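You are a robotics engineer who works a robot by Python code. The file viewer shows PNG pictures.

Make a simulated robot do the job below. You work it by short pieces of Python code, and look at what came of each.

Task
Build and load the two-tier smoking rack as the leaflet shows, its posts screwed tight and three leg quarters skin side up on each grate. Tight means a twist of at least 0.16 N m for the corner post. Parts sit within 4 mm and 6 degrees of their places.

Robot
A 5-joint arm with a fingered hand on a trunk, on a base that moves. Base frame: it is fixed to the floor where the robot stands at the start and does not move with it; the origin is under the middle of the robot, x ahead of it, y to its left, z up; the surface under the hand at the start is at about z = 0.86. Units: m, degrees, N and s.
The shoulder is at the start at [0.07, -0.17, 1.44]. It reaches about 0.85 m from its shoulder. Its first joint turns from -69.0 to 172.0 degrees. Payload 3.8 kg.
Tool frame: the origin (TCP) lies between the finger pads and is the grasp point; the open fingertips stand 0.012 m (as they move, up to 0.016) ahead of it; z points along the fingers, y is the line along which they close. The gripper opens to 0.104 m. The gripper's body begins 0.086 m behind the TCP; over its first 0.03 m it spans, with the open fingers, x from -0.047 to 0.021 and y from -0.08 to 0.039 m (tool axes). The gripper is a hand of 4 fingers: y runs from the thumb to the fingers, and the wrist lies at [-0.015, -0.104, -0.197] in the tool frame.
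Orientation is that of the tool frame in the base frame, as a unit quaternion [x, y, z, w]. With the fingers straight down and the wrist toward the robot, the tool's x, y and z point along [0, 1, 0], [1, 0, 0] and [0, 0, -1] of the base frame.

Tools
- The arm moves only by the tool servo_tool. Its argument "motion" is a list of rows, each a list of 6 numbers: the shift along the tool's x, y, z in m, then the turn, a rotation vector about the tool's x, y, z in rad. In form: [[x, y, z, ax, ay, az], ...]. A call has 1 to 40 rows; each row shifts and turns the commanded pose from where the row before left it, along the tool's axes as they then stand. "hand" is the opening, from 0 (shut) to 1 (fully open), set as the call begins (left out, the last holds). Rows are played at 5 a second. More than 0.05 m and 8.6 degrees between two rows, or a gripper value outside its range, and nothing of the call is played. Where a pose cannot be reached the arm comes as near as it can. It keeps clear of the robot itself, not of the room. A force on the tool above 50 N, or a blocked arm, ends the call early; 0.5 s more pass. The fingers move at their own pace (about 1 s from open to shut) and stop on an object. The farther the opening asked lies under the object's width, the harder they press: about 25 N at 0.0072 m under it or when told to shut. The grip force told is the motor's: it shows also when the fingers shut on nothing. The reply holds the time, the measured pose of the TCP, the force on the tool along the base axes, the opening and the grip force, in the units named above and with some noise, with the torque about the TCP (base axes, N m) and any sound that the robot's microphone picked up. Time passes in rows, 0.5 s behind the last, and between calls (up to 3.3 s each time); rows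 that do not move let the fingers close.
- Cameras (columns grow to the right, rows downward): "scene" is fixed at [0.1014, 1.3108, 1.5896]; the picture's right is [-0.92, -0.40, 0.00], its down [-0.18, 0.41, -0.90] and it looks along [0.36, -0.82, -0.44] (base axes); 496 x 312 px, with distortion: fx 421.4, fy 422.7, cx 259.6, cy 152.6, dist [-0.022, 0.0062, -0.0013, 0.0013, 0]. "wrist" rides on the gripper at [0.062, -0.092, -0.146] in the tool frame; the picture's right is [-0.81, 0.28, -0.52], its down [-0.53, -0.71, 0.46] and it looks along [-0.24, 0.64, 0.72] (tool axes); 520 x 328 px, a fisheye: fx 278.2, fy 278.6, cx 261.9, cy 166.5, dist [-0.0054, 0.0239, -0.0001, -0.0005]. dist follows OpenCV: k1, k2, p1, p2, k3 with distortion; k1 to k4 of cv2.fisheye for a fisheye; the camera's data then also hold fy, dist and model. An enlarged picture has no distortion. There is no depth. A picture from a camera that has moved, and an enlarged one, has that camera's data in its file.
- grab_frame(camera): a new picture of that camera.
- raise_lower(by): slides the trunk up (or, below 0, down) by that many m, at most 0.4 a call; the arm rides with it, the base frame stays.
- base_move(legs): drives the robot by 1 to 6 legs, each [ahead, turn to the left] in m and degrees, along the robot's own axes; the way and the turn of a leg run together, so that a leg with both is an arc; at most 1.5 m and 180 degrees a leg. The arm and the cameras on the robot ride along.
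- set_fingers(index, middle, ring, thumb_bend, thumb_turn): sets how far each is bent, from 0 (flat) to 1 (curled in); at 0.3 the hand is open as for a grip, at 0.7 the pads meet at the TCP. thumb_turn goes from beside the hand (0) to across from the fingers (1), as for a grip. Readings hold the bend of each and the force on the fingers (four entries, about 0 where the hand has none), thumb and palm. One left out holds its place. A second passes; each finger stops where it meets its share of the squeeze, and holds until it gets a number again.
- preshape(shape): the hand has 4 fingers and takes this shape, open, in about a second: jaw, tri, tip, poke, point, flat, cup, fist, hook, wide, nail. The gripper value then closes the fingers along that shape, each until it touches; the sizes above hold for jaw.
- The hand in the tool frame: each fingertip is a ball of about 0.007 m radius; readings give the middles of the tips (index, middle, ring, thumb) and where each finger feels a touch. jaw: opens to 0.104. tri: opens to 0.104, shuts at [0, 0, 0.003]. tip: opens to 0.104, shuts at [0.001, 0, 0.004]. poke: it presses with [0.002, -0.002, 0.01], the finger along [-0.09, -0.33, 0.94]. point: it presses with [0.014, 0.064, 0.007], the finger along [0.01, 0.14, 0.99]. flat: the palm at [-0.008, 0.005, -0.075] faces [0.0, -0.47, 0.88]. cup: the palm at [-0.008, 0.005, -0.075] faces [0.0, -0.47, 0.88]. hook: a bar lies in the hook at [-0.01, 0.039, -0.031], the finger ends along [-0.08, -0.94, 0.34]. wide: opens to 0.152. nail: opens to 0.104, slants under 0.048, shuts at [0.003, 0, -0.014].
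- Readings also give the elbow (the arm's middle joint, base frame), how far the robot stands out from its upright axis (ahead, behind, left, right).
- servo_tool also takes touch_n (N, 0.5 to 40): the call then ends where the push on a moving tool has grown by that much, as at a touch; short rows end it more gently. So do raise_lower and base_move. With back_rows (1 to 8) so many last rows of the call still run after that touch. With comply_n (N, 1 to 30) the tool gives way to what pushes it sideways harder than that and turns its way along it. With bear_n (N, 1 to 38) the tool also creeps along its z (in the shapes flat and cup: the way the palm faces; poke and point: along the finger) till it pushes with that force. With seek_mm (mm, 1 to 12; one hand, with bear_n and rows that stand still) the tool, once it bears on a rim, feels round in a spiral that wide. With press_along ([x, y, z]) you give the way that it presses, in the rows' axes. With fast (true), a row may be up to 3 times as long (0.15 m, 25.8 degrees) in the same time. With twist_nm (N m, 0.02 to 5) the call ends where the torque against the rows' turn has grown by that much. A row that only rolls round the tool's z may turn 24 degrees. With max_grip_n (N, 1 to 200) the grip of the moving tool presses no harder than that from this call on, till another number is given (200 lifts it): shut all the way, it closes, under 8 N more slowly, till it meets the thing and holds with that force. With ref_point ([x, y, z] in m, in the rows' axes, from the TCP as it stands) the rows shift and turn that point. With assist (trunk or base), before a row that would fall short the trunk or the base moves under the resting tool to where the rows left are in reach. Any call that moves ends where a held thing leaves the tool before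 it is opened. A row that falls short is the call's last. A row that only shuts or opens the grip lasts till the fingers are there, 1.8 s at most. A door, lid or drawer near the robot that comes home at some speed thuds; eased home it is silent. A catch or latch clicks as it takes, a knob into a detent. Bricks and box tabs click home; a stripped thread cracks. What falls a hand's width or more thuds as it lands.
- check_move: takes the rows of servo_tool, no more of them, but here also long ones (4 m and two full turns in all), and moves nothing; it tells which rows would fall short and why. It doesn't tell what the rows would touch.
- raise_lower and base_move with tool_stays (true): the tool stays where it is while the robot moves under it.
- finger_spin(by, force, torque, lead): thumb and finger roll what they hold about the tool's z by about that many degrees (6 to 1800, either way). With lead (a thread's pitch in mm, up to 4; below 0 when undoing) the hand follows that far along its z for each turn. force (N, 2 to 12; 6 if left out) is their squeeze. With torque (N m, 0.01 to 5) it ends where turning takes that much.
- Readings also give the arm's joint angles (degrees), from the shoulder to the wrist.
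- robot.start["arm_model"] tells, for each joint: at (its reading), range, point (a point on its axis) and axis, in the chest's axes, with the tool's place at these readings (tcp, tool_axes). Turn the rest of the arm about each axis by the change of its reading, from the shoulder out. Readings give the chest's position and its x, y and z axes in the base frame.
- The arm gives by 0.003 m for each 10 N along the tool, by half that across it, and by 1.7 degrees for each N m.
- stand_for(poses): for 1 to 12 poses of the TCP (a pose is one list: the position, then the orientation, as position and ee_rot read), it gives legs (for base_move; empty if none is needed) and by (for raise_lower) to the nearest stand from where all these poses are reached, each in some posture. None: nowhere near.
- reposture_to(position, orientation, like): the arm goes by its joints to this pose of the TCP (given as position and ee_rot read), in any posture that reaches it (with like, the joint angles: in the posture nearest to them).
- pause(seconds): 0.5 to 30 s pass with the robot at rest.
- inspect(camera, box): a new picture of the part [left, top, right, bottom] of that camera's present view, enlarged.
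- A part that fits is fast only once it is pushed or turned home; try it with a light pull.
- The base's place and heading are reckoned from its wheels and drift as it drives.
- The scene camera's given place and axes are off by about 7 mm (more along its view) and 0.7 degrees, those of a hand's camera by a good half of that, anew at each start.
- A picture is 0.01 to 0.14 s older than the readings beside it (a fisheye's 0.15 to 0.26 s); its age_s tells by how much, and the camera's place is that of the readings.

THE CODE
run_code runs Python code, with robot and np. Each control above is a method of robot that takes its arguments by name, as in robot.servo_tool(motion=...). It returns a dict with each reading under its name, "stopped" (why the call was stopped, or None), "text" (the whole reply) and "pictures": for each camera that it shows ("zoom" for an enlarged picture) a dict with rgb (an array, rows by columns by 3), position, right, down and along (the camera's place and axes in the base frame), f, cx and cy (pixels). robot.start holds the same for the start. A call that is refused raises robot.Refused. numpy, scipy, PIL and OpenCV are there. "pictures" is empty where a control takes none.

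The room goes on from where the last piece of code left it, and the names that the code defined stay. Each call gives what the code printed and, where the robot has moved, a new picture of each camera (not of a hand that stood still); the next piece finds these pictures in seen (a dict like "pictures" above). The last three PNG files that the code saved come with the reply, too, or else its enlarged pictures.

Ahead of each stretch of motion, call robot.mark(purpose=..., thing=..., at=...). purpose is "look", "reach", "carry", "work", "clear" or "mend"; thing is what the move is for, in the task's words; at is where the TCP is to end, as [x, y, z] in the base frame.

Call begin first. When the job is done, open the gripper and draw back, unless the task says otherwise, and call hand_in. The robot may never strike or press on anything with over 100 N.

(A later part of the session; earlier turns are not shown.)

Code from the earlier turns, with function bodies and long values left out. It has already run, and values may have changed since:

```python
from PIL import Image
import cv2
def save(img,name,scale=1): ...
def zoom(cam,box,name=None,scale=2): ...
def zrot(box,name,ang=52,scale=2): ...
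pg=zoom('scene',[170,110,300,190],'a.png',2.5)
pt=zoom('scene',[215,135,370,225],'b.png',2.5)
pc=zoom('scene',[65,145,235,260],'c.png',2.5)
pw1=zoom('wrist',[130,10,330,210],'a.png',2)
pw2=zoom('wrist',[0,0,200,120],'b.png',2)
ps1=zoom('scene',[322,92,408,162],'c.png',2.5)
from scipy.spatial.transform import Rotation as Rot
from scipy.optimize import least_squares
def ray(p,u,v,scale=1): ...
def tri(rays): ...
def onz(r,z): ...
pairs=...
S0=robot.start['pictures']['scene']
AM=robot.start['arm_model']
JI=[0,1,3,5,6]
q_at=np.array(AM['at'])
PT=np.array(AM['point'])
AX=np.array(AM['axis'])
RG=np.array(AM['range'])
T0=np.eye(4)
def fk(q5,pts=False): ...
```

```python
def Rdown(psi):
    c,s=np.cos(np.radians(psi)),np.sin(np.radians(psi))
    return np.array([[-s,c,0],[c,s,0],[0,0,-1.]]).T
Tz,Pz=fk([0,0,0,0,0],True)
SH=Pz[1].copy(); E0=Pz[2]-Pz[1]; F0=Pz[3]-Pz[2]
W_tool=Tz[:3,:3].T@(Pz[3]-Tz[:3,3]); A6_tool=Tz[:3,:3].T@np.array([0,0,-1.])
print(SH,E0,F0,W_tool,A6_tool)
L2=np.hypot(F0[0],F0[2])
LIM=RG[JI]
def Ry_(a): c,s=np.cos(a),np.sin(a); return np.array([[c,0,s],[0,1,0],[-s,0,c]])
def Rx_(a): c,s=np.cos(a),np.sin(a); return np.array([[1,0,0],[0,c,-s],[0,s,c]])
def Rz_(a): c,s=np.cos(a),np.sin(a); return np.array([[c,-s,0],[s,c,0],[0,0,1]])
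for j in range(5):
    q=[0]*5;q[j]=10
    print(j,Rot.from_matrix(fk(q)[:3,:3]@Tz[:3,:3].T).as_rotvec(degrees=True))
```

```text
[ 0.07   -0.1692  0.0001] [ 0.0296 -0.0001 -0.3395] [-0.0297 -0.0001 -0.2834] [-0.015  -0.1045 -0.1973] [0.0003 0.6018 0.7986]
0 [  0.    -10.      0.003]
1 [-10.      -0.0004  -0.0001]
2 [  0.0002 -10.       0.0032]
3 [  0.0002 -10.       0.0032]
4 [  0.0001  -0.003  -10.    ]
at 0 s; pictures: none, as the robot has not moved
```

```python
from scipy.optimize import brentq
R0=Tz[:3,:3]
def ik_all(pxy,R,zr=(-0.62,0.35)):
    """pxy: TCP xy in chest frame, R tool rot in chest frame -> list of (tcp z rel chest, q5)"""
    a6=R@A6_tool; off=R@W_tool
    zs=np.linspace(zr[0],zr[1],195)
    def geom(z,sg):
        z=np.atleast_1d(z)
        W=np.stack([np.full_like(z,pxy[0]+off[0]-SH[0]),np.full_like(z,pxy[1]+off[1]-SH[1]),z+off[2]-SH[2]],1)
        n=np.cross(W,a6); n/=np.linalg.norm(n,axis=1)[:,None]+1e-12; n=n*sg[0]
        # n = Ry(-q0)Rx(-q1) ey = (sin q0 sin q1, cos q1, -cos q0 sin q1)
        q1=np.arccos(np.clip(n[:,1],-1,1))*sg[1]
        q0=np.arctan2(n[:,0]*sg[1],-n[:,2]*sg[1])
        ex=np.stack([np.cos(q0),0*q0,np.sin(q0)],1); ez=np.cross(ex,n)
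        wx=(W*ex).sum(1)-E0[0]; wz=(W*ez).sum(1)-E0[2]
        return np.hypot(wx,wz)-L2,q0,q1,wx,wz,ex,ez
    out=[]
    for sg in ((1,1),(1,-1),(-1,1),(-1,-1)):
        f=geom(zs,sg)[0]
        for i in np.where(f[:-1]*f[1:]<0)[0]:
            z=brentq(lambda z:geom(z,sg)[0][0],zs[i],zs[i+1],xtol=1e-5)
            e,q0,q1,wx,wz,ex,ez=[a[0] for a in geom(z,sg)]
            if abs(e)>1e-3: continue
            q3=np.arctan2(wx,-wz)-np.arctan2(F0[0],-F0[2])
            t=np.arctan2(a6@ex,-(a6@ez)); q5=(t-q3+np.pi)%(2*np.pi)-np.pi
            M=(Ry_(-q0)@Rx_(-q1)@Ry_(-t)).T@R@R0.T
            q6=-np.arctan2(M[1,0],M[0,0])
            q=np.degrees([q0,q1,q3,q5,q6])
            if np.all(q>=LIM[:,0])and np.all(q<=LIM[:,1]): out.append((z,q))
    return out
print(ik_all((0.2797,-0.3302),Rdown(0)))
for xy in [(0.43,-0.25),(0.37,-0.4),(0.5,-0.13),(0.34,-0.06),(0.5,0.1),(0.6,-0.17)]:
    print(xy)
    for psi in range(-90,181,15):
        s=ik_all(xy,Rdown(psi))
        if s: print('  ',psi,[(round(z,3),np.round(q).astype(int).tolist()) for z,q in s])
```

```text
[(-0.45944283980171624, array([-53.0078,  67.2575, 127.4164, -37.3963,  67.2592]))]
(0.43, -0.25)
   0 [(-0.32, [-53, 144, 135, -45, 144])]
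   15 [(-0.299, [-45, 133, 133, -31, 122])]
   30 [(-0.294, [-42, 128, 129, -16, 106])]
   45 [(-0.286, [-41, 127, 123, -1, 94])]
   60 [(-0.268, [-39, 130, 118, 14, 84]), (0.066, [-1, 147, 99, 62, 114])]
   75 [(-0.235, [-36, 133, 113, 30, 76]), (-0.006, [-9, 143, 103, 61, 96])]
   90 [(-0.154, [-28, 139, 107, 51, 72]), (-0.118, [-24, 140, 106, 55, 75])]
(0.37, -0.4)
   -75 [(-0.416, [-9, 37, 121, -104, 83])]
   -60 [(-0.466, [-16, 37, 115, -85, 75])]
   -45 [(-0.528, [-19, 35, 105, -63, 63])]
   -30 [(-0.418, [-66, 116, 122, -52, 142])]
   -15 [(-0.414, [-56, 100, 120, -39, 112])]
   0 [(-0.424, [-53, 95, 115, -25, 95])]
   15 [(-0.429, [-53, 95, 109, -10, 83])]
   30 [(-0.425, [-54, 98, 104, 4, 74])]
   45 [(-0.416, [-56, 103, 99, 17, 66])]
   60 [(-0.404, [-58, 108, 95, 29, 58]), (0.238, [-9, 145, 41, 115, 110])]
   75 [(-0.393, [-60, 114, 90, 39, 49])]
   90 [(-0.387, [-64, 121, 86, 48, 39])]
(0.5, -0.13)
(0.34, -0.06)
   15 [(-0.506, [-25, -18, 121, -61, -28])]
(0.5, 0.1)
(0.6, -0.17)
   0 [(0.259, [128, 1, 20, -111, -1])]
at 0 s; pictures: none, as the robot has not moved
```

```python
import matplotlib
```

```text
Traceback (most recent call last):
  File "code10", line 2, in <module>
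    import matplotlib
ModuleNotFoundError: No module named 'matplotlib'
at 0 s; pictures: none, as the robot has not moved
```

```python
import time
t=time.time()
xs=np.arange(0.15,0.86,0.05); ys=np.arange(0.15,-0.81,-0.05)
for psi in (-45,-20,0,20,45,70,90):
    print('psi',psi,'  x:',' '.join('%5.2f'%x for x in xs))
    R=Rdown(psi)
    for y in ys:
        row=[]
        for x in xs:
            s=ik_all((x,y),R,zr=(-0.62,0.1))
            row.append(('%5.2f'%s[0][0]) if s else '  .  ')
        if any('0' in r for r in row): print('   y %5.2f '%y,' '.join(row))
print(time.time()-t)
```

```text
.65  0.70  0.75  0.80  0.85
   y -0.25    .     .     .     .   -0.43 -0.44 -0.43 -0.41 -0.36   .     .     .     .     .     .  
   y -0.30    .     .     .   -0.50 -0.57 -0.60 -0.62 -0.62 -0.60 -0.57 -0.51 -0.42   .     .     .  
   y -0.35    .     .     .   -0.42 -0.39 -0.39   .     .     .     .    0.05 -0.01 -0.11   .     .  
   y -0.40    .     .   -0.60 -0.47 -0.42 -0.40 -0.40   .     .     .    0.08  0.02 -0.09   .     .  
   y -0.45    .     .   -0.56 -0.49 -0.44 -0.42 -0.40 -0.39   .     .    0.08  0.01   .     .     .  
   y -0.50    .   -0.61 -0.55 -0.50 -0.46 -0.42 -0.40 -0.38 -0.36   .    0.05   .     .     .     .  
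   y -0.55    .   -0.58 -0.54 -0.50 -0.46 -0.42 -0.39 -0.37 -0.34  0.08 -0.01   .     .     .     .  
   y -0.60  -0.59 -0.56 -0.52 -0.48 -0.45 -0.41 -0.38 -0.34  0.08  0.01   .     .     .     .     .  
   y -0.65  -0.55 -0.52 -0.49 -0.46 -0.43 -0.39 -0.35  0.07 -0.00   .     .     .     .     .     .  
   y -0.70  -0.50 -0.48 -0.46 -0.42  0.09  0.07  0.04 -0.23   .     .     .     .     .     .     .  
   y -0.75  -0.44 -0.42  0.04  0.04  0.02 -0.03   .     .     .     .     .     .     .     .     .  
   y -0.80  -0.07 -0.06 -0.08 -0.24   .     .     .     .     .     .     .     .     .     .     .  
psi 0   x:  0.15  0.20  0.25  0.30  0.35  0.40  0.45  0.50  0.55  0.60  0.65  0.70  0.75  0.80  0.85
   y -0.05  -0.60   .     .     .     .     .     .     .     .     .     .     .     .     .     .  
   y -0.10  -0.60 -0.51   .     .     .     .     .     .     .     .     .     .     .     .     .  
   y -0.15  -0.61 -0.50   .     .     .     .     .     .     .     .     .     .     .     .     .  
   y -0.20  -0.60 -0.50   .     .     .     .     .     .     .     .     .     .     .     .     .  
   y -0.25  -0.60 -0.53   .     .     .   -0.32 -0.32   .     .     .     .     .     .     .     .  
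   y -0.30  -0.61 -0.55 -0.47 -0.40 -0.37 -0.35 -0.34 -0.32   .     .     .     .     .     .     .  
   y -0.35  -0.61 -0.56 -0.51 -0.45 -0.41 -0.38 -0.36 -0.33 -0.31 -0.27   .     .     .     .     .  
   y -0.40  -0.61 -0.57 -0.53 -0.48 -0.44 -0.40 -0.37 -0.34 -0.31 -0.27 -0.21   .     .     .     .  
   y -0.45  -0.60 -0.57 -0.53 -0.49 -0.45 -0.42 -0.38 -0.35 -0.30 -0.25 -0.18   .     .     .     .  
   y -0.50  -0.59 -0.56 -0.53 -0.50 -0.46 -0.42 -0.38 -0.34 -0.29 -0.23 -0.11   .     .     .     .  
   y -0.55  -0.57 -0.55 -0.52 -0.49 -0.45 -0.41 -0.37 -0.32 -0.27 -0.18   .     .     .     .     .  
   y -0.60  -0.55 -0.53 -0.50 -0.47 -0.43 -0.39 -0.35  0.10 -0.22   .     .     .     .     .     .  
   y -0.65  -0.51 -0.49 -0.47 -0.44 -0.40 -0.36  0.07 -0.23   .     .     .     .     .     .     .  
   y -0.70  -0.46 -0.44 -0.42 -0.39  0.05  0.01 -0.20   .     .     .     .     .     .     .     .  
   y -0.75  -0.37 -0.36 -0.03 -0.05 -0.22   .     .     .     .     .     .     .     .     .     .  
psi 20   x:  0.15  0.20  0.25  0.30  0.35  0.40  0.45  0.50  0.55  0.60  0.65  0.70  0.75  0.80  0.85
   y  0.10    .     .     .     .     .     .     .     .     .     .     .    0.00   .     .     .  
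   y  0.05    .     .     .     .     .     .     .     .     .     .    0.05 -0.02 -0.13   .     .  
   y -0.00    .     .     .     .   -0.61   .     .     .     .   -0.60 -0.54 -0.44   .     .     .  
   y -0.05    .     .     .     .   -0.46 -0.48 -0.47 -0.45 -0.41 -0.32   .     .     .     .     .  
   y -0.20    .     .     .     .     .   -0.26   .     .     .     .     .     .     .     .     .  
   y -0.25    .   -0.46 -0.41 -0.37 -0.34 -0.32 -0.28 -0.23   .     .     .     .     .     .     .  
   y -0.30  -0.53 -0.50 -0.46 -0.43 -0.39 -0.36 -0.32 -0.28 -0.21   .     .     .     .     .     .  
   y -0.35  -0.55 -0.52 -0.49 -0.46 -0.42 -0.39 -0.35 -0.30 -0.24 -0.14   .     .     .     .     .  
   y -0.40  -0.56 -0.54 -0.51 -0.48 -0.44 -0.41 -0.36 -0.31 -0.25 -0.15   .     .     .     .     .  
   y -0.45  -0.56 -0.54 -0.51 -0.48 -0.45 -0.41 -0.37 -0.32 -0.25 -0.13   .     .     .     .     .  
   y -0.50  -0.55 -0.53 -0.51 -0.48 -0.45 -0.41 -0.36 -0.30 -0.23   .     .     .     .     .     .  
   y -0.55  -0.53 -0.52 -0.49 -0.47 -0.43 -0.39 -0.34 -0.27 -0.17   .     .     .     .     .     .  
   y -0.60  -0.51 -0.49 -0.47 -0.44 -0.40 -0.36 -0.30 -0.21   .     .     .     .     .     .     .  
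   y -0.65  -0.46 -0.45 -0.43 -0.40 -0.36 -0.30 -0.21   .     .     .     .     .     .     .     .  
   y -0.70  -0.40 -0.38 -0.36 -0.01 -0.26   .     .     .     .     .     .     .     .     .     .  
psi 45   x:  0.15  0.20  0.25  0.30  0.35  0.40  0.45  0.50  0.55  0.60  0.65  0.70  0.75  0.80  0.85
   y -0.20    .     .     .     .   -0.30 -0.25 -0.14   .     .     .     .     .     .     .     .  
   y -0.25    .     .   -0.42 -0.40 -0.36 -0.32 -0.26 -0.13   .     .     .     .     .     .     .  
   y -0.30    .     .   -0.46 -0.43 -0.40 -0.36 -0.30 -0.22   .     .     .     .     .     .     .  
   y -0.35    .     .   -0.48 -0.45 -0.42 -0.38 -0.33 -0.26 -0.09   .     .     .     .     .     .  
   y -0.40    .     .   -0.49 -0.46 -0.43 -0.39 -0.34 -0.27 -0.12   .     .     .     .     .     .  
   y -0.45    .     .   -0.49 -0.46 -0.43 -0.39 -0.34 -0.26   .     .     .     .     .     .     .  
   y -0.50    .   -0.50 -0.48 -0.45 -0.42 -0.38 -0.32 -0.23   .     .     .     .     .     .     .  
   y -0.55    .   -0.48 -0.46 -0.43 -0.39 -0.35 -0.28 -0.12   .     .     .     .     .     .     .  
   y -0.60    .   -0.44 -0.42 -0.39 -0.35 -0.29 -0.17   .     .     .     .     .     .     .     .  
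   y -0.65  -0.41 -0.39 -0.36 -0.33 -0.26   .     .     .     .     .     .     .     .     .     .  
   y -0.70  -0.30 -0.27   .     .     .     .     .     .     .     .     .     .     .     .     .  
psi 70   x:  0.15  0.20  0.25  0.30  0.35  0.40  0.45  0.50  0.55  0.60  0.65  0.70  0.75  0.80  0.85
   y -0.15   0.04  0.04  0.02 -0.02   .     .     .     .     .     .     .     .     .     .     .  
   y -0.20    .     .   -0.38 -0.35 -0.30 -0.21   .     .     .     .     .     .     .     .     .  
   y -0.25    .     .   -0.42 -0.40 -0.36 -0.30 -0.19   .     .     .     .     .     .     .     .  
   y -0.30    .     .     .   -0.43 -0.39 -0.34 -0.27   .     .     .     .     .     .     .     .  
   y -0.35    .     .     .   -0.44 -0.41 -0.36 -0.29 -0.15   .     .     .     .     .     .     .  
   y -0.40    .     .     .   -0.45 -0.41 -0.37 -0.30 -0.18   .     .     .     .     .     .     .  
   y -0.45    .     .     .     .   -0.41 -0.36 -0.29 -0.14   .     .     .     .     .     .     .  
   y -0.50    .     .     .     .   -0.39 -0.34 -0.26   .     .     .     .     .     .     .     .  
   y -0.55    .     .     .     .   -0.35 -0.29 -0.15   .     .     .     .     .     .     .     .  
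   y -0.60    .     .     .     .   -0.29 -0.14   .     .     .     .     .     .     .     .     .  
   y -0.65    .     .     .   -0.23   .     .     .     .     .     .     .     .     .     .     .  
psi 90   x:  0.15  0.20  0.25  0.30  0.35  0.40  0.45  0.50  0.55  0.60  0.65  0.70  0.75  0.80  0.85
   y -0.15    .   -0.00 -0.03 -0.21   .     .     .     .     .     .     .     .     .     .     .  
   y -0.20   0.08  0.08 -0.38 -0.34 -0.27   .     .     .     .     .     .     .     .     .     .  
   y -0.25    .     .     .   -0.39 -0.35 -0.27   .     .     .     .     .     .     .     .     .  
   y -0.30    .     .     .   -0.42 -0.38 -0.32 -0.22   .     .     .     .     .     .     .     .  
   y -0.35    .     .     .     .   -0.40 -0.35 -0.26   .     .     .     .     .     .     .     .  
   y -0.40    .     .     .     .   -0.41 -0.35 -0.27   .     .     .     .     .     .     .     .  
   y -0.45    .     .     .     .     .   -0.35 -0.26   .     .     .     .     .     .     .     .  
   y -0.50    .     .     .     .     .   -0.32 -0.21   .     .     .     .     .     .     .     .  
   y -0.55    .     .     .     .     .   -0.26   .     .     .     .     .     .     .     .     .  
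8.86155080795288
at 0 s; pictures: none, as the robot has not moved
```

```python
for rows in ([[0,0,-0.02,0,0,0]]*8,[[0,0,0.02,0,0,0]]*12,[[0,0,0,0,0,-0.2]]*10,[[0,0,0,0,0,0.2]]*6,[[0,0.03,0,0,0,0]]*8):
    r=robot.check_move(motion=rows); print(r['text']); print({k:v for k,v in r.items() if k not in('text','pictures')}); print('--')
p=zoom('scene',[300,0,496,312],'a.png',2.5)
```

```text
would fall short: row 1, 2, 3, 4, 5, 6, 7, 8 (row 1: the arm can't take that pose from this posture; short by 0.018 m and 0.0 degrees; no clear posture reaches the last pose from here; with assist the robot looks for a place from which the rows are in reach)
fingertips at the last pose, as now bent (base frame): [[0.337, -0.324, 1.138], [0.338, -0.341, 1.137], [0.338, -0.358, 1.141], [0.22, -0.33, 1.139]]
{'stopped': None, 'would fall short': "row 1, 2, 3, 4, 5, 6, 7, 8 (row 1: the arm can't take that pose from this posture; short by 0.018 m and 0.0 degrees; no clear posture reaches the last pose from here; with assist the robot looks for a place from which the rows are in reach)", 'fingertips at the last pose, as now bent (base frame)': [[0.337, -0.324, 1.138], [0.338, -0.341, 1.137], [0.338, -0.358, 1.141], [0.22, -0.33, 1.139]]}
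--
would fall short: row 1, 2, 3, 4, 5, 6, 7, 8, 9, 10, 11, 12 (row 1: the arm can't take that pose from this posture; short by 0.017 m and 0.0 degrees; no clear posture reaches the last pose from here; it does with the base 0.3 m ahead and 0.0 to the left; with assist the robot looks for a place from which the rows are in reach)
fingertips at the last pose, as now bent (base frame): [[0.337, -0.324, 0.738], [0.338, -0.341, 0.737], [0.338, -0.358, 0.741], [0.22, -0.33, 0.739]]
{'stopped': None, 'would fall short': "row 1, 2, 3, 4, 5, 6, 7, 8, 9, 10, 11, 12 (row 1: the arm can't take that pose from this posture; short by 0.017 m and 0.0 degrees; no clear posture reaches the last pose from here; it does with the base 0.3 m ahead and 0.0 to the left; with assist the robot looks for a place from which the rows are in reach)", 'fingertips at the last pose, as now bent (base frame)': [[0.337, -0.324, 0.738], [0.338, -0.341, 0.737], [0.338, -0.358, 0.741], [0.22, -0.33, 0.739]]}
--
would fall short: row 5, 6, 7, 8, 9, 10 (row 5: the arm can't take that pose from this posture; short by 0.002 m and 9.0 degrees; no clear posture reaches the last pose from here; with assist the robot looks for a place from which the rows are in reach)
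fingertips at the last pose, as now bent (base frame): [[0.25, -0.279, 0.978], [0.265, -0.271, 0.977], [0.28, -0.264, 0.981], [0.304, -0.383, 0.979]]
{'stopped': None, 'would fall short': "row 5, 6, 7, 8, 9, 10 (row 5: the arm can't take that pose from this posture; short by 0.002 m and 9.0 degrees; no clear posture reaches the last pose from here; with assist the robot looks for a place from which the rows are in reach)", 'fingertips at the last pose, as now bent (base frame)': [[0.25, -0.279, 0.978], [0.265, -0.271, 0.977], [0.28, -0.264, 0.981], [0.304, -0.383, 0.979]]}
--
would fall short: row 3, 4, 5, 6 (row 3: the arm can't take that pose from this posture; short by 0.002 m and 6.0 degrees; no clear posture reaches the last pose from here; with assist the robot looks for a place from which the rows are in reach)
fingertips at the last pose, as now bent (base frame): [[0.306, -0.381, 0.978], [0.291, -0.389, 0.977], [0.275, -0.395, 0.981], [0.258, -0.275, 0.979]]
{'stopped': None, 'would fall short': "row 3, 4, 5, 6 (row 3: the arm can't take that pose from this posture; short by 0.002 m and 6.0 degrees; no clear posture reaches the last pose from here; with assist the robot looks for a place from which the rows are in reach)", 'fingertips at the last pose, as now bent (base frame)': [[0.306, -0.381, 0.978], [0.291, -0.389, 0.977], [0.275, -0.395, 0.981], [0.258, -0.275, 0.979]]}
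--
would fall short: row 1, 2, 3, 4, 5, 6, 7, 8 (row 1: the arm can't take that pose from this posture; short by 0.028 m and 0.0 degrees; no clear posture reaches the last pose from here; with assist the robot looks for a place from which the rows are in reach)
fingertips at the last pose, as now bent (base frame): [[0.577, -0.324, 0.978], [0.578, -0.341, 0.977], [0.578, -0.358, 0.981], [0.46, -0.33, 0.979]]
{'stopped': None, 'would fall short': "row 1, 2, 3, 4, 5, 6, 7, 8 (row 1: the arm can't take that pose from this posture; short by 0.028 m and 0.0 degrees; no clear posture reaches the last pose from here; with assist the robot looks for a place from which the rows are in reach)", 'fingertips at the last pose, as now bent (base frame)': [[0.577, -0.324, 0.978], [0.578, -0.341, 0.977], [0.578, -0.358, 0.981], [0.46, -0.33, 0.979]]}
--
at 0 s; pictures: scene, wrist, a.png
```

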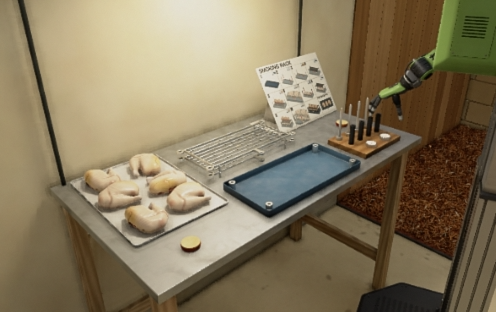

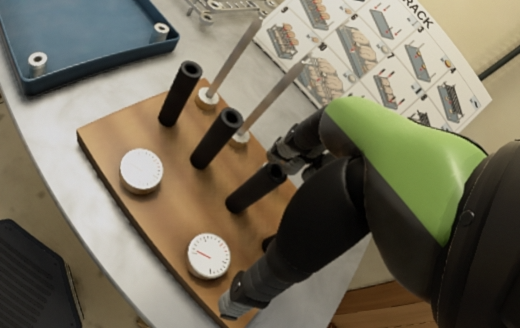

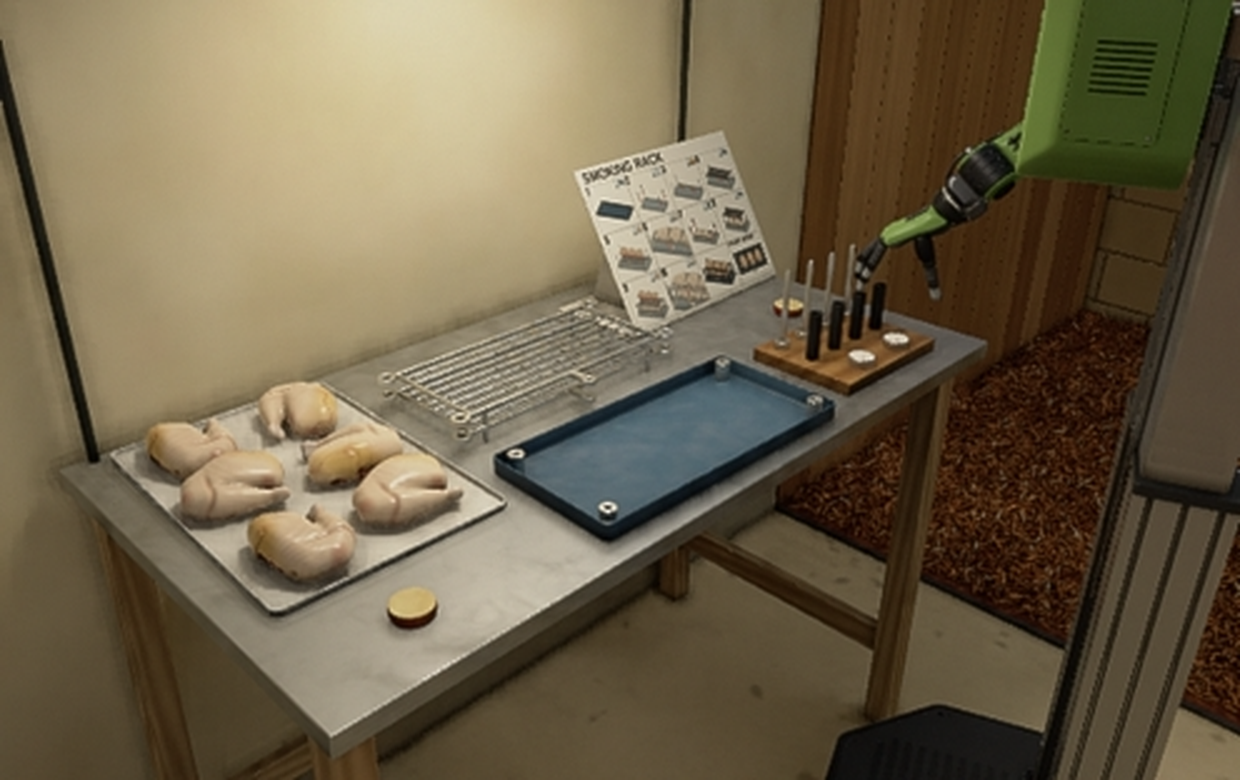

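```python
def cm(rows):
    r=robot.check_move(motion=[list(map(float,x)) for x in rows]); return r.get('would fall short',r['text'])
for dz in (0.002,0.004,0.006,0.01,-0.004,-0.01,-0.04): print(dz,cm([[0,0,dz,0,0,0]]))
def row_between(Ta,Tb):
    D=np.linalg.inv(Ta)@Tb
    return np.r_[D[:3,3],Rot.from_matrix(D[:3,:3]).as_rotvec()]
q=np.array([-53,67.2,127.7,-37.7,67.2])
qb=np.array([-45,90,110,-10,80])
Ts=[fk(q+(qb-q)*t) for t in np.linspace(0,1,12)]
print(cm([row_between(a,b) for a,b in zip(Ts,Ts[1:])]))
print(robot.stand_for(poses=[[0.437,-0.248,1.0,0.707,0.707,0,0]])['text'])
print(robot.stand_for(poses=[[0.437,-0.248,1.0,0.707,0.707,0,0],[0.437,-0.248,1.05,0.707,0.707,0,0]])['text'])
print(robot.stand_for(poses=[[0.2797,-0.3302,1.0,0.707,0.707,0,0]])['text'])
print([m for m in dir(robot) if not m.startswith('_')])
```

```text
0.002 every row is in reach
fingertips at the last pose, as now bent (base frame): [[0.337, -0.324, 0.976], [0.338, -0.341, 0.975], [0.338, -0.358, 0.979], [0.22, -0.33, 0.977]]
0.004 every row is in reach
fingertips at the last pose, as now bent (base frame): [[0.337, -0.324, 0.974], [0.338, -0.341, 0.973], [0.338, -0.358, 0.977], [0.22, -0.33, 0.975]]
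0.006 every row is in reach
fingertips at the last pose, as now bent (base frame): [[0.337, -0.324, 0.972], [0.338, -0.341, 0.971], [0.338, -0.358, 0.975], [0.22, -0.33, 0.973]]
0.01 row 1 (row 1: the arm can't take that pose from this posture; short by 0.007 m and 0.0 degrees; no clear posture reaches the last pose from here; with assist the robot looks for a place from which the rows are in reach)
-0.004 every row is in reach
fingertips at the last pose, as now bent (base frame): [[0.337, -0.324, 0.982], [0.338, -0.341, 0.981], [0.338, -0.358, 0.985], [0.22, -0.33, 0.983]]
-0.01 row 1 (row 1: the arm can't take that pose from this posture; short by 0.008 m and 0.0 degrees; no clear posture reaches the last pose from here; with assist the robot looks for a place from which the rows are in reach)
-0.04 row 1 (row 1: the arm can't take that pose from this posture; short by 0.039 m and 0.0 degrees; no clear posture reaches the last pose from here; with assist the robot looks for a place from which the rows are in reach)
every row is in reach
fingertips at the last pose, as now bent (base frame): [[0.467, -0.374, 1.05], [0.472, -0.39, 1.05], [0.476, -0.406, 1.054], [0.356, -0.408, 1.033]]
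legs: [[0.075, 0.0], [0.0, 15.0]]
by: 0.0
legs: None
by: None
legs: [[0.0, -18.4], [-0.2372, 0.0], [0.0, 18.4]]
by: -0.1
['Refused', 'start']
at 0 s; pictures: scene, wrist
```

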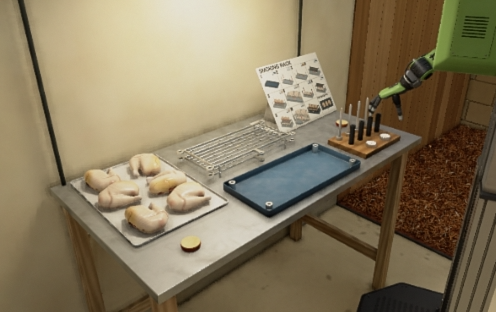

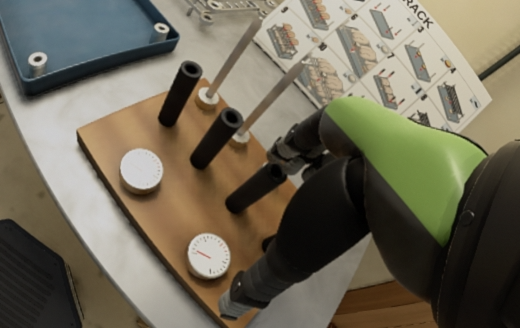

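```python
pa=p
TH=np.radians(-23.4); Vd=np.array([np.cos(TH),np.sin(TH)]); Ud=np.array([-np.sin(TH),np.cos(TH)])
ORG=np.array([0.503,0.098])
def uv(P): d=np.array(P[:2])-ORG; return np.array([d@Ud,d@Vd])
def xy(u,v): return ORG+u*Ud+v*Vd
for k,(u,v,z) in {'mulch1':(780,508,0),'mulch2':(1060,648,0),'mulch3':(1235,735,0),'legNR':(885,718,0),'legFR':(673,598,0),'tNL':(330,735,.86),'tNR':(987,341,.86),'tFL':(60,467,.86),
  'base1':(940,706,0.2),'base2':(840,740,0.2),'base3':(826,778,0.2),'base4':(1040,730,0.2),'fence1':(1090,310,0),'leaf1':(645,335,0.865),'leaf2':(777,274,0.865)}.items():
    P=onz(ray(pa,u,v,2.5),z); print(k,P,uv(P))
def ony(r,y):
    o,d=r; return o+d*(y-o[1])/d[1]
for k,(u,v) in {'chest_fb':(1017,172),'chest_bb':(1188,186),'col_f':(1120,440),'col_f2':(1043,770),'col_l':(1140,485)}.items():
    print(k,[ony(ray(pa,u,v,2.5),y) for y in (0.0,0.05,0.1)])
print('robot',uv([0,0]))
for k,P in {'post1':(0.4376,-0.2486),'post4':(0.369,-0.413),'sp1':(0.383,-0.2248),'sp4':(.313,-.392),'th1':(.3078,-.2358),'th2':(.27,-.33),'ap1':(.6285,.5687),'ap2':(.47,-.425),'grate':(.762,.008),'c1':(0.7893,0.5415),'c2':(0.7545,0.3935),'c3':(0.9502,0.4703),'c4':(0.8564,0.3495),'c5':(1.064,0.4199),'c6':(1.0014,0.2719)}.items(): print(k,uv(P))
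```

```text
mulch1 [ 0.5889 -1.123   0.    ] [-1.0865  0.5637]
mulch2 [-0.1328 -0.816   0.    ] [-1.0914 -0.2205]
mulch3 [-0.4665 -0.6757  0.    ] [-1.0951 -0.5825]
legNR [ 0.1923 -0.437   0.    ] [-0.6144 -0.0727]
legFR [ 0.7264 -0.6333  0.    ] [-0.5824  0.4955]
tNL [0.6131 0.7394 0.86  ] [ 0.6324 -0.1537]
tNR [ 0.1319 -0.453   0.86  ] [-0.6531 -0.1217]
tFL [1.2369 0.4864 0.86  ] [0.6479 0.5193]
base1 [ 0.0934 -0.2885  0.2   ] [-0.5174 -0.2224]
base2 [ 0.2446 -0.131   0.2   ] [-0.3127 -0.1462]
base3 [ 0.2489 -0.0355  0.2   ] [-0.2234 -0.1802]
base4 [-0.0775 -0.2989  0.2   ] [-0.5948 -0.3751]
fence1 [-0.1788 -3.0124  0.    ] [-3.1254  0.6096]
leaf1 [ 0.669  -0.2315  0.865 ] [-0.2364  0.2832]
leaf2 [ 0.5374 -0.613   0.865 ] [-0.6389  0.314 ]
chest_fb [array([0.1257, 0.    , 1.2641]), array([0.1248, 0.05  , 1.2765]), array([0.1239, 0.1   , 1.2889])]
chest_bb [array([-0.052 ,  0.    ,  1.2676]), array([-0.0461,  0.05  ,  1.2799]), array([-0.0403,  0.1   ,  1.2922])]
col_f [array([-0.0501,  0.    ,  0.9437]), array([-0.0443,  0.05  ,  0.9683]), array([-0.0385,  0.1   ,  0.9929])]
col_f2 [array([-0.0614,  0.    ,  0.3858]), array([-0.0552,  0.05  ,  0.4317]), array([-0.049 ,  0.1   ,  0.4777])]
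col_l [array([-0.0848,  0.    ,  0.8865]), array([-0.0777,  0.05  ,  0.9134]), array([-0.0706,  0.1   ,  0.9402])]
robot [-0.2897 -0.4227]
post1 [-0.3441  0.0776]
post4 [-0.5222  0.08  ]
sp1 [-0.3439  0.0181]
sp4 [-0.5252  0.0202]
th1 [-0.3839 -0.0466]
th2 [-0.4853 -0.0439]
ap1 [ 0.4818 -0.0718]
ap2 [-0.4931  0.1774]
grate [0.0203 0.2734]
c1 [0.5207 0.0866]
c2 [0.3711 0.1135]
c3 [0.5193 0.2626]
c4 [0.3712 0.2245]
c5 [0.5182 0.387 ]
c6 [0.3575 0.3883]
at 0 s; pictures: none, as the robot has not moved
```

```python
from PIL import ImageDraw
from scipy.ndimage import map_coordinates, gaussian_filter
def SE(v):
    T=np.eye(4);T[:3,:3]=Rot.from_rotvec(v[3:6]).as_matrix();T[:3,3]=v[:3];return T
def camT(p):
    T=np.eye(4);R=np.array([p['right'],p['down'],p['along']],float).T
    U,_,Vt=np.linalg.svd(R);T[:3,:3]=U@Vt;T[:3,3]=p['position'];return T
CAL={'wrist':np.zeros(6),'scene':np.zeros(6)}
DR=np.eye(4)   # odometry frame -> world
def camW(p,D=None):
    T=camT(p)@SE(CAL[p['cam']])
    return (p.get('D',DR) if D is None else D)@T if p['cam']=='wrist' else T
def proj(p,X,T=None):
    T=camW(p) if T is None else T
    c=(np.atleast_2d(X)-T[:3,3])@T[:3,:3]
    if p.get('model')=='fisheye':
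        r=np.hypot(c[:,0],c[:,1]);th=np.arctan2(r,c[:,2]);k=p['dist']
        td=th*(1+k[0]*th**2+k[1]*th**4+k[2]*th**6+k[3]*th**8)
        x=c[:,0]/(r+1e-12)*td;y=c[:,1]/(r+1e-12)*td
    else:
        x=c[:,0]/c[:,2];y=c[:,1]/c[:,2]
        if p.get('model')=='radial':
            k=p['dist'];r2=x*x+y*y;f=1+k[0]*r2+k[1]*r2**2+k[4]*r2**3
            x,y=x*f+2*k[2]*x*y+k[3]*(r2+2*x*x),y*f+k[2]*(r2+2*y*y)+2*k[3]*x*y
    return np.stack([x*p['f']+p['cx'],y*p.get('fy',p['f'])+p['cy']],1)
def grab(cam):
    p=robot.grab_frame(camera=cam)['pictures'][cam];p['cam']=cam;return p
def zoom(cam,box,name=None,scale=2):
    p=robot.inspect(camera=cam,box=[int(round(b)) for b in box])['pictures']['zoom'];p['cam']=cam
    if name: save(p['rgb'],name,scale)
    return p
def zoomat(raw,pts,minpx=40):
    px=proj(raw,pts);H,W=raw['rgb'].shape[:2]
    lo=px.min(0)-3;hi=px.max(0)+3;c=(lo+hi)/2;h=np.maximum((hi-lo)/2,minpx/2)
    b=[max(0,c[0]-h[0]),max(0,c[1]-h[1]),min(W,c[0]+h[0]),min(H,c[1]+h[1])]
    if b[2]-b[0]<8 or b[3]-b[1]<8: return None
    return zoom(raw['cam'],b)
def P3(u,v,z): return np.r_[xy(u,v),z]
U3=np.r_[Ud,0];V3=np.r_[Vd,0];Z3=np.array([0,0,1.])
def rect(p,C,hw,hh=None,n=260,ax=None):
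    """plane view round C; picture right = -u (robot's right), up = +v"""
    hh=hh or hw;m=int(n*hh/hw)
    ex,ey=ax if ax is not None else (-U3,-V3)
    a=(np.arange(n)-(n-1)/2)*2*hw/n;b=(np.arange(m)-(m-1)/2)*2*hw/n
    A,B=np.meshgrid(a,b);X=C+A.reshape(-1,1)*ex+B.reshape(-1,1)*ey
    px=proj(p,X).astype(np.float32)
    return cv2.remap(np.ascontiguousarray(p['rgb']).astype(np.uint8),px[:,0].reshape(m,n),px[:,1].reshape(m,n),cv2.INTER_CUBIC)
def circ(C,r,n=48):
    t=np.linspace(0,2*np.pi,n,endpoint=False);return C+r*(np.outer(np.cos(t),U3)+np.outer(np.sin(t),V3))
def fitcircle(p,C,r,search=0.006,pol=0,rtol=0.001):
    """coarse search then edge fit of a level circle; pol=+1: brighter inside"""
    n=240;hw=r+search+0.004;res=2*hw/n
    g=rect(p,C,hw,n=n).astype(float).mean(2);g=gaussian_filter(np.sqrt(g),1.2)
    gy,gx=np.gradient(g);t=np.linspace(0,2*np.pi,72,endpoint=False);ct,st=np.cos(t),np.sin(t)
    s=np.arange(-search,search+1e-9,0.0003)/res;best=(-1e9,)
    cx,cy=np.meshgrid(s+(n-1)/2,s+(n-1)/2)
    for rr in np.linspace(r-rtol,r+rtol,5):
        X=cx[...,None]+rr/res*ct;Y=cy[...,None]+rr/res*st
        d=-(map_coordinates(gx,[Y,X],order=1)*ct+map_coordinates(gy,[Y,X],order=1)*st)
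        d=d*pol if pol else abs(d);sc=(np.sign(d)*np.sqrt(abs(d))).mean(-1)
        i=np.unravel_index(sc.argmax(),sc.shape)
        if sc[i]>best[0]: best=(sc[i],cx[i],cy[i],rr/res)
    x=np.array(best[1:])
    for it in range(2):
        o=np.linspace(-0.0009,0.0009,19)/res;X=x[0]+np.outer(ct,x[2]+o);Y=x[1]+np.outer(st,x[2]+o)
        d=-(map_coordinates(gx,[Y,X],order=1)*ct[:,None]+map_coordinates(gy,[Y,X],order=1)*st[:,None])
        d=d*pol if pol else abs(d);k=d.argmax(1);w=np.sqrt(np.clip(d.max(1),0,None));w/=w.max();w[(k==0)|(k==18)]=0
        ex=X[np.arange(72),k];ey=Y[np.arange(72),k]
        x=least_squares(lambda x:w*(np.hypot(ex-x[0],ey-x[1])-x[2]),x,loss='cauchy',f_scale=0.0002/res).x
    Cn=C-(x[0]-(n-1)/2)*res*U3-(x[1]-(n-1)/2)*res*V3
    return Cn,x[2]*res,best[0]
def tile(p,C,hw,label='',marks=(),n=260):
    im=Image.fromarray(rect(p,C,hw,n=n));d=ImageDraw.Draw(im);s=n/(2*hw);c=(n-1)/2
    for k in np.arange(-int(hw/0.005),int(hw/0.005)+1):
        L=8 if k==0 else 4
        d.line([c+k*.005*s,0,c+k*.005*s,L],fill=(0,255,0));d.line([0,c+k*.005*s,L,c+k*.005*s],fill=(0,255,0))
    d.line([c-3,c,c+3,c],fill=(0,255,0));d.line([c,c-3,c,c+3],fill=(0,255,0))
    for M,r in marks:
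        x=c-(M-C)@U3*s;y=c-(M-C)@V3*s
        for t in np.linspace(0,2*np.pi,36,endpoint=False): d.point([x+r*s*np.cos(t),y+r*s*np.sin(t)],fill=(255,0,0))
        d.line([x-2,y,x+2,y],fill=(255,0,0));d.line([x,y-2,x,y+2],fill=(255,0,0))
    d.text((10,n-14),label,fill=(255,255,0));return im
def montage(ims,name,cols=4):
    w=max(i.width for i in ims);h=max(i.height for i in ims);cols=min(cols,len(ims))
    M=Image.new('RGB',(w*cols,h*((len(ims)+cols-1)//cols)))
    for k,i in enumerate(ims): M.paste(i,((k%cols)*w,(k//cols)*h))
    M.save(name)
def camray(p,X):
    T=camW(p);c=(X-T[:3,3])@T[:3,:3];return c/np.linalg.norm(c)
RS=grab('scene');RW=grab('wrist')
ims=[];OBS=[];VIEWS={'s':dict(cam='scene',T=camT(RS)),'w0':dict(cam='wrist',T=camT(RW),base=0)}
guess={'bFL':((0.6641,0.2576,.894),.0115),'bNL':((0.504,0.3271,.894),.0115),'bFR':((0.4991,-0.1236,.894),.0115),'bNR':((0.3392,-0.0548,.894),.0115),
'gFL':((0.9187,0.1725,.917),.0055),'gNL':((0.7584,0.2368,.917),.0055),'gNR':((0.6024,-0.1472,.917),.0055),'gFR':((0.7628,-0.211,.917),.0055),'th1':((0.304,-0.228,.894),.021),'th2':((0.2664,-0.3235,.894),.021),'ap1':((0.6285,0.5687,.885),.026),'ap2':((0.4663,-0.4159,.885),.026)}
fits={}
for k,(C,r) in guess.items():
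    C=np.array(C);z=zoomat(RS,circ(C,r+0.01),minpx=30)
    Cn,rn,sc=fitcircle(z,C,r,pol=(-1 if k[0]=='g' else 1),rtol=0.002);fits[k]=(z,Cn);print(k,Cn,round(rn,4),round(sc,3))
    ims.append(tile(z,C,max(0.02,r+0.008),k,[(Cn,rn)]))
montage(ims,'a.png')
```

```text
bFL [0.6639 0.258  0.894 ] 0.011 0.839
bNL [0.5041 0.3269 0.894 ] 0.0107 0.86
bFR [ 0.4983 -0.1232  0.894 ] 0.0111 0.716
bNR [ 0.3384 -0.0545  0.894 ] 0.0111 0.634
gFL [0.9177 0.1745 0.917 ] 0.0055 0.537
gNL [0.7576 0.2394 0.917 ] 0.0051 0.513
gNR [ 0.6014 -0.1451  0.917 ] 0.0052 0.517
gFR [ 0.7618 -0.2088  0.917 ] 0.0052 0.488
th1 [ 0.3046 -0.2315  0.894 ] 0.019 0.953
th2 [ 0.266  -0.3233  0.894 ] 0.019 0.915
ap1 [0.6291 0.5676 0.885 ] 0.0252 0.633
ap2 [ 0.4658 -0.4175  0.885 ] 0.0254 0.671
at 0 s; pictures: a.png
```

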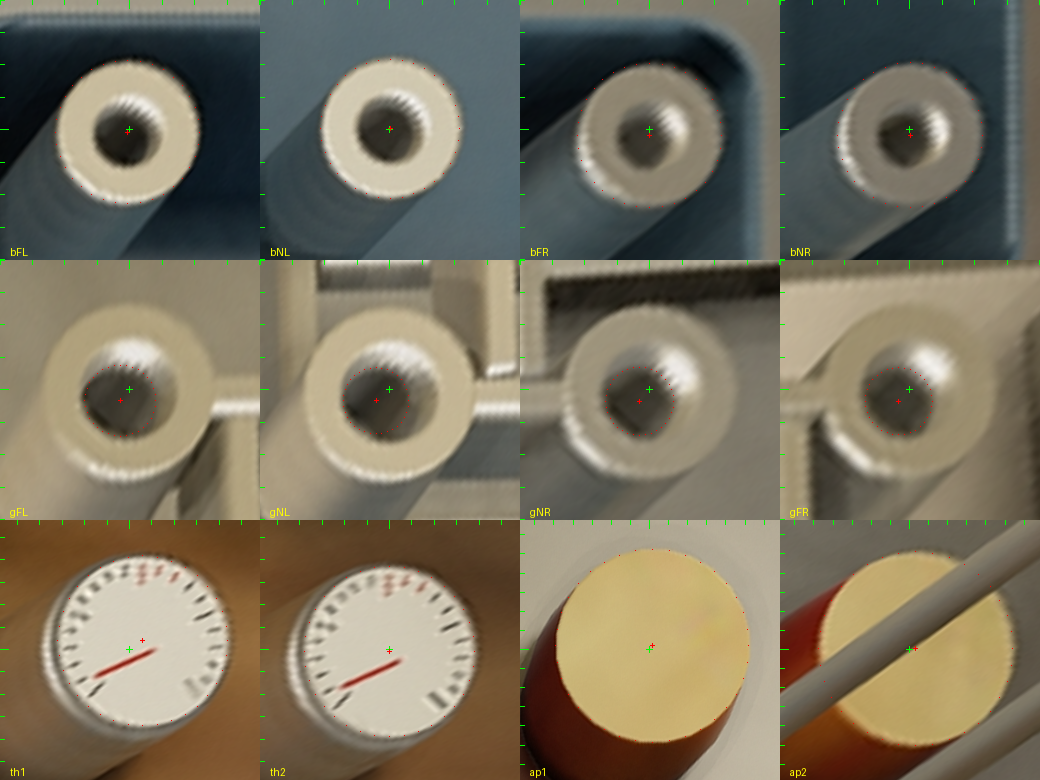

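```python
def addobs(view,name,p,X,sig=1.0): 
    global OBS
    OBS=[o for o in OBS if not(o[0]==view and o[1]==name)]
    OBS.append((view,name,camray(p,np.array(X)),sig))
for k in ('bFL','bNL','bFR','bNR','th2','ap1'): addobs('s',k,*fits[k])
addobs('s','th1',fits['th1'][0],np.array(guess['th1'][0])-0.0033*U3+0.002*V3)
for k in ('gFL','gNL','gNR','gFR'): addobs('s',k,fits[k][0],guess[k][0],1.5)
ims=[];fw={}
gw={'bFR':((0.5035,-0.1316,.894),.011),'bNR':((0.3426,-0.0606,.894),.011),'th1':((0.3078,-0.2358,.894),.019),'th2':((0.270,-0.328,.894),.019),'sp1':((0.3832,-0.2248,.96),.011),'sp2':((0.3599,-0.2804,.96),.011),'gNR':((0.6085,-0.1596,.9156),.013),'gFR':((0.7706,-0.2262,.9156),.013)}
for k,(C,r) in gw.items():
    C=np.array(C);z=zoomat(RW,circ(C,r+0.012),minpx=30)
    Cn,rn,sc=fitcircle(z,C,r,search=0.009,pol=(0 if k[0] in 'gs' else 1),rtol=0.001);fw[k]=(z,Cn);print(k,Cn,round(rn,4),round(sc,3))
    ims.append(tile(z,Cn,max(0.02,r+0.008),k,[(Cn,rn)]))
def facetile(raw,X,hw,label,n=260,r=0.007,z=None):
    T=camW(raw);d=X-T[:3,3];d/=np.linalg.norm(d);ex=np.cross(d,Z3);ex/=np.linalg.norm(ex);ey=np.cross(d,ex)
    if z is None: z=zoomat(raw,np.array([X+a*hw*ex+b*hw*ey for a in(-1,1) for b in(-1,1)]),minpx=30)
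    im=Image.fromarray(rect(z,X,hw,n=n,ax=(ex,ey)));dr=ImageDraw.Draw(im);s=n/(2*hw);c=(n-1)/2
    for k in np.arange(-int(hw/0.005),int(hw/0.005)+1):
        L=8 if k==0 else 4
        dr.line([c+k*.005*s,0,c+k*.005*s,L],fill=(0,255,0));dr.line([0,c+k*.005*s,L,c+k*.005*s],fill=(0,255,0))
    dr.line([c-3,c,c+3,c],fill=(0,255,0));dr.line([c,c-3,c,c+3],fill=(0,255,0))
    if r:
        for t in np.linspace(0,2*np.pi,36,endpoint=False): dr.point([c+r*s*np.cos(t),c+r*s*np.sin(t)],fill=(255,0,0))
    dr.text((10,n-14),label,fill=(255,255,0))
    return im,(lambda px,py: (z,X+((px%n)-c)/s*ex+((py%n)-c)/s*ey))
def toolT(r):
    T=np.eye(4);T[:3,:3]=Rot.from_quat(r['ee_rot']).as_matrix();T[:3,3]=r['position'];return T
TT=toolT(robot.start);tips=np.array(robot.start['fingertips'])
pick={}
for raw,i in ((RS,0),(RS,3),(RW,0),(RW,3)):
    im,f=facetile(raw,TT[:3,:3]@tips[i]+TT[:3,3],0.025,raw['cam']+' tip%d'%i);ims.append(im);pick[raw['cam'],i]=f
montage(ims,'a.png')
print(np.linalg.inv(TT)@camT(RW))
```

```text
bFR [ 0.5111 -0.1309  0.894 ] 0.0113 1.115
bNR [ 0.347  -0.0599  0.894 ] 0.0109 0.98
th1 [ 0.3117 -0.2363  0.894 ] 0.0205 0.683
th2 [ 0.2722 -0.3291  0.894 ] 0.02 0.918
sp1 [ 0.3903 -0.225   0.96  ] 0.0111 1.082
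sp2 [ 0.3657 -0.2817  0.96  ] 0.0111 0.977
gNR [ 0.6201 -0.1588  0.9156] 0.0137 0.404
gFR [ 0.7647 -0.2275  0.9156] 0.0138 0.432
[[-0.8119 -0.53   -0.2446  0.0634]
 [ 0.2726 -0.7148  0.6439 -0.0921]
 [-0.5161  0.4562  0.7249 -0.1466]
 [ 0.      0.      0.      1.    ]]
at 0 s; pictures: a.png
```

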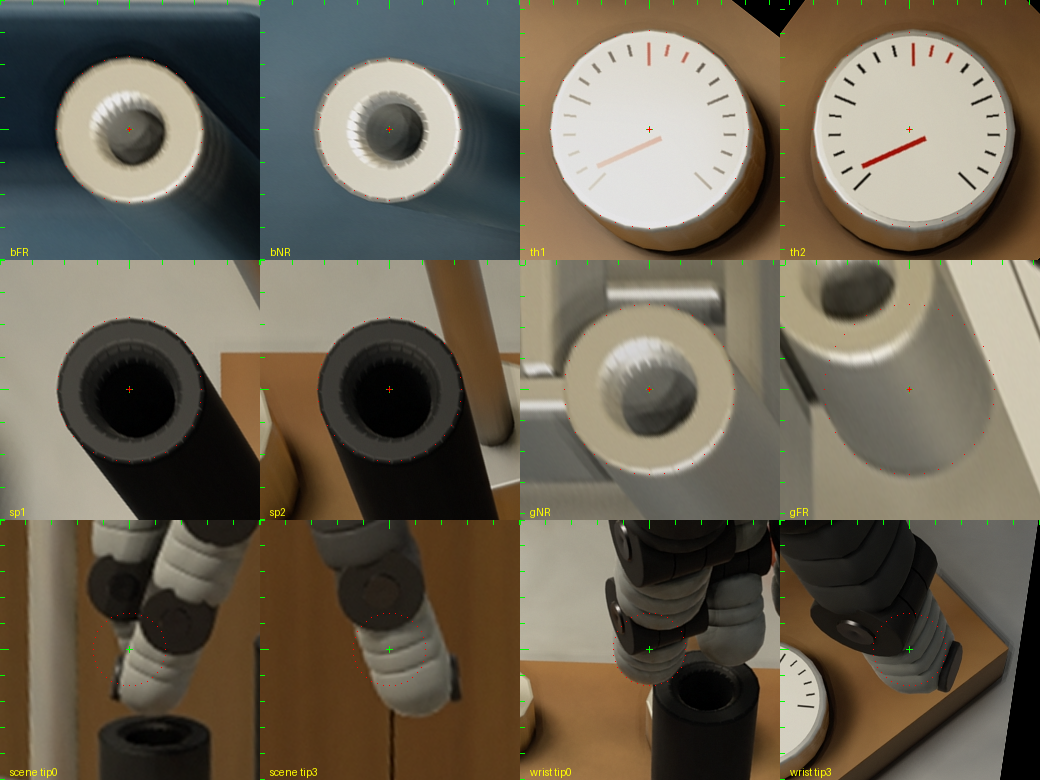

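```python
for k in ('bFR','bNR','th1','th2','sp1','sp2','gNR'): addobs('w0',k,*fw[k])
addobs('w0','gFR',fw['gFR'][0],fw['gFR'][1]+0.0078*U3+0.0205*V3,3)
addobs('s','f0',*pick['scene',0](152,165),2);addobs('s','f3',*pick['scene',3](156,165),2)
addobs('w0','f0',*pick['wrist',0](130,129),4);addobs('w0','f3',*pick['wrist',3](132,137),4)
for p_,c in ((pw1,'wrist'),(pw2,'wrist'),(ps1,'scene'),(pg,'scene'),(pt,'scene'),(pc,'scene')): p_['cam']=c
def addpix(view,name,p,u,v,sc,sig=2):
    o,d=ray(p,u,v,sc);c=camT(p)[:3,:3].T@d
    global OBS
    OBS=[o for o in OBS if not(o[0]==view and o[1]==name)];OBS.append((view,name,c,sig))
for k,n in (('post1tip','p1'),('post2tip','p2'),('post1collar','p1c'),('boardc','bc1'),('boardc2','bc2'),('tabtop','tab')):
    a,b=pairs[k];addpix('w0',n,*a,sig=3);addpix('s',n,*b,sig=2)
addpix('s','sp1',ps1,486,370,2.5);addpix('s','sp2',ps1,585,325,2.5)
LM={k:np.array(v[0],float) for k,v in guess.items() if k!='ap2'}
LM.update(sp1=np.array(gw['sp1'][0]),sp2=np.array(gw['sp2'][0]),p1=np.array([.4376,-.2486,1.015]),p2=np.array([.4148,-.3038,1.015]),p1c=np.array([.4378,-.2475,.8947]),bc1=np.array([.479,-.227,.88]),bc2=np.array([.31,-.155,.88]),tab=np.array([.65,.05,.917]))
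FIX={'f0':(TT[:3,:3]@[0.006,0.0585,0.003]+TT[:3,3],0.001),'f3':(TT[:3,:3]@[0,-0.0597,0.002]+TT[:3,3],0.001)}
for k in FIX: LM[k]=FIX[k][0].copy()
def planar(v):
    T=np.eye(4);T[:3,:3]=Rz_(v[2]);T[:2,3]=v[:2];return T
def constr(L):
    r=[]
    def same(ks,s): 
        ks=[k for k in ks if k in L]
        for k in ks[1:]: r.append((L[k][2]-L[ks[0]][2])/s)
    same(['bFR','bNR','bFL','bNL'],2e-4);same(['gFR','gNR','gFL','gNL','tab'],3e-4);same(['th1','th2'],2e-4);same(['sp1','sp2','sp3','sp4'],2e-4);same(['p1','p2','p3','p4'],3e-4);same(['bc1','bc2'],3e-4)
    for a in 'bg':
        FL,FR,NL,NR=[L[a+k] for k in('FL','FR','NL','NR')]
        r+=list((FL+NR-FR-NL)[:2]/2e-4);r.append((np.linalg.norm(FL-NR)-np.linalg.norm(FR-NL))/2e-4)
    r.append((np.linalg.norm(L['bFL']-L['bFR'])-np.linalg.norm(L['gFL']-L['gFR']))/2e-4)
    r.append((np.linalg.norm(L['bFL']-L['bNL'])-np.linalg.norm(L['gFL']-L['gNL']))/2e-4)
    r+=list((L['p1']-L['p1c'])[:2]/0.001);r.append((L['ap1'][2]-.885)/0.01)
    for k,(X,s) in FIX.items(): r+=list((L[k]-X)/s)
    return r
EPOCH={0:np.zeros(3)}
def BA(verbose=True):
    names=list(LM);vs=[v for v in VIEWS if v!='s'];eps=[e for e in EPOCH if e!=0]
    x0=np.r_[CAL['wrist'],CAL['scene'],np.concatenate([LM[k] for k in names]),np.zeros(6*len(vs)),np.concatenate([EPOCH[e] for e in eps]+[[]])]
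    def unpack(x):
        L={k:x[12+3*i:15+3*i] for i,k in enumerate(names)};o=12+3*len(names)
        E={0:np.zeros(3)};E.update({e:x[o+6*len(vs)+3*i:o+6*len(vs)+3*i+3] for i,e in enumerate(eps)})
        T={'s':VIEWS['s']['T']@SE(x[6:12])};Xw=SE(x[:6])
        for i,v in enumerate(vs): T[v]=planar(E[VIEWS[v]['base']])@VIEWS[v]['T']@Xw@SE(x[o+6*i:o+6*i+6])
        return L,T,E,x[o:o+6*len(vs)]
    def obsres(L,T):
        out=[]
        for v,k,d,s in OBS:
            c=(L[k]-T[v][:3,3])@T[v][:3,:3];out.append(c/np.linalg.norm(c)-d)
        return np.array(out)
    sg=np.array([s*(0.0002 if v=='s' else 0.0006) for v,k,d,s in OBS])
    def f(x):
        L,T,E,nz=unpack(x)
        return np.r_[(obsres(L,T)/sg[:,None]).ravel(),x[:3]/.003,x[3:6]/.006,x[6:9]/.007,x[9:12]/.01,nz/np.tile([4e-4]*3+[.0012]*3,len(vs)),constr(L),np.concatenate([E[e]/[.03,.03,.05] for e in E])]
    s=least_squares(f,x0,x_scale=0.001,loss='soft_l1',f_scale=2.0);L,T,E,nz=unpack(s.x)
    CAL['wrist']=s.x[:6].copy();CAL['scene']=s.x[6:12].copy();LM.update({k:v.copy() for k,v in L.items()});EPOCH.update({e:E[e].copy() for e in E})
    sd=np.sqrt(np.diag(np.linalg.pinv(s.jac.T@s.jac)))
    if verbose:
        print('cost',s.cost,'wrist',CAL['wrist'],'+-',sd[:6],'\nscene',CAL['scene'],'+-',sd[6:12])
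        print('big',[(o[0],o[1],round(float(e),1)) for o,e in zip(OBS,np.linalg.norm(obsres(L,T),axis=1)/sg) if e>2.5])
    return {k:sd[12+3*i:15+3*i] for i,k in enumerate(names)}
sd=BA()
for k in LM: print(k,LM[k],sd[k])
print(np.linalg.norm(LM['bFL']-LM['bFR']),np.linalg.norm(LM['bFL']-LM['bNL']))
```

```text
cost 6.131803958183174 wrist [ 0.0002 -0.0011  0.0006 -0.0034  0.0024 -0.0065] +- [0.0011 0.001  0.0013 0.0029 0.0039 0.0033] 
scene [-0.     -0.0038 -0.0014  0.0025 -0.0024  0.0015] +- [0.0057 0.0024 0.0065 0.0013 0.0031 0.0023]
big []
bFL [0.6718 0.2502 0.8962] [0.0026 0.0028 0.0012]
bNL [0.5105 0.3199 0.8962] [0.0025 0.0027 0.0012]
bFR [ 0.5057 -0.1341  0.8962] [0.0014 0.0015 0.0011]
bNR [ 0.3444 -0.0644  0.8961] [0.0012 0.0015 0.0011]
gFL [0.9314 0.1605 0.9182] [0.0033 0.0033 0.0013]
gNL [0.7685 0.2265 0.9182] [0.0029 0.0029 0.0013]
gNR [ 0.6115 -0.1615  0.9182] [0.0017 0.0017 0.0012]
gFR [ 0.7744 -0.2275  0.9182] [0.0022 0.0021 0.0013]
th1 [ 0.3097 -0.238   0.8983] [0.0009 0.001  0.001 ]
th2 [ 0.2713 -0.3293  0.8984] [0.0008 0.0009 0.001 ]
ap1 [0.6376 0.56   0.885 ] [0.0083 0.0114 0.01  ]
sp1 [ 0.3855 -0.2266  0.9638] [0.0011 0.001  0.001 ]
sp2 [ 0.3622 -0.2819  0.9638] [0.001  0.0009 0.001 ]
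p1 [ 0.4405 -0.2496  1.0183] [0.0012 0.0012 0.001 ]
p2 [ 0.4177 -0.3049  1.0182] [0.0012 0.0011 0.001 ]
p1c [ 0.4402 -0.2493  0.8979] [0.0012 0.0012 0.0012]
bc1 [ 0.4812 -0.2288  0.8833] [0.0014 0.0014 0.0012]
bc2 [ 0.3117 -0.1579  0.8833] [0.0011 0.0013 0.0012]
tab [0.6556 0.0462 0.9184] [0.0022 0.0024 0.0013]
f0 [ 0.3379 -0.3244  0.9784] [0.0008 0.0008 0.0008]
f3 [ 0.2202 -0.33    0.9787] [0.0008 0.0008 0.0008]
0.41860928167097117 0.17572537457793994
at 0 s; pictures: none, as the robot has not moved
```

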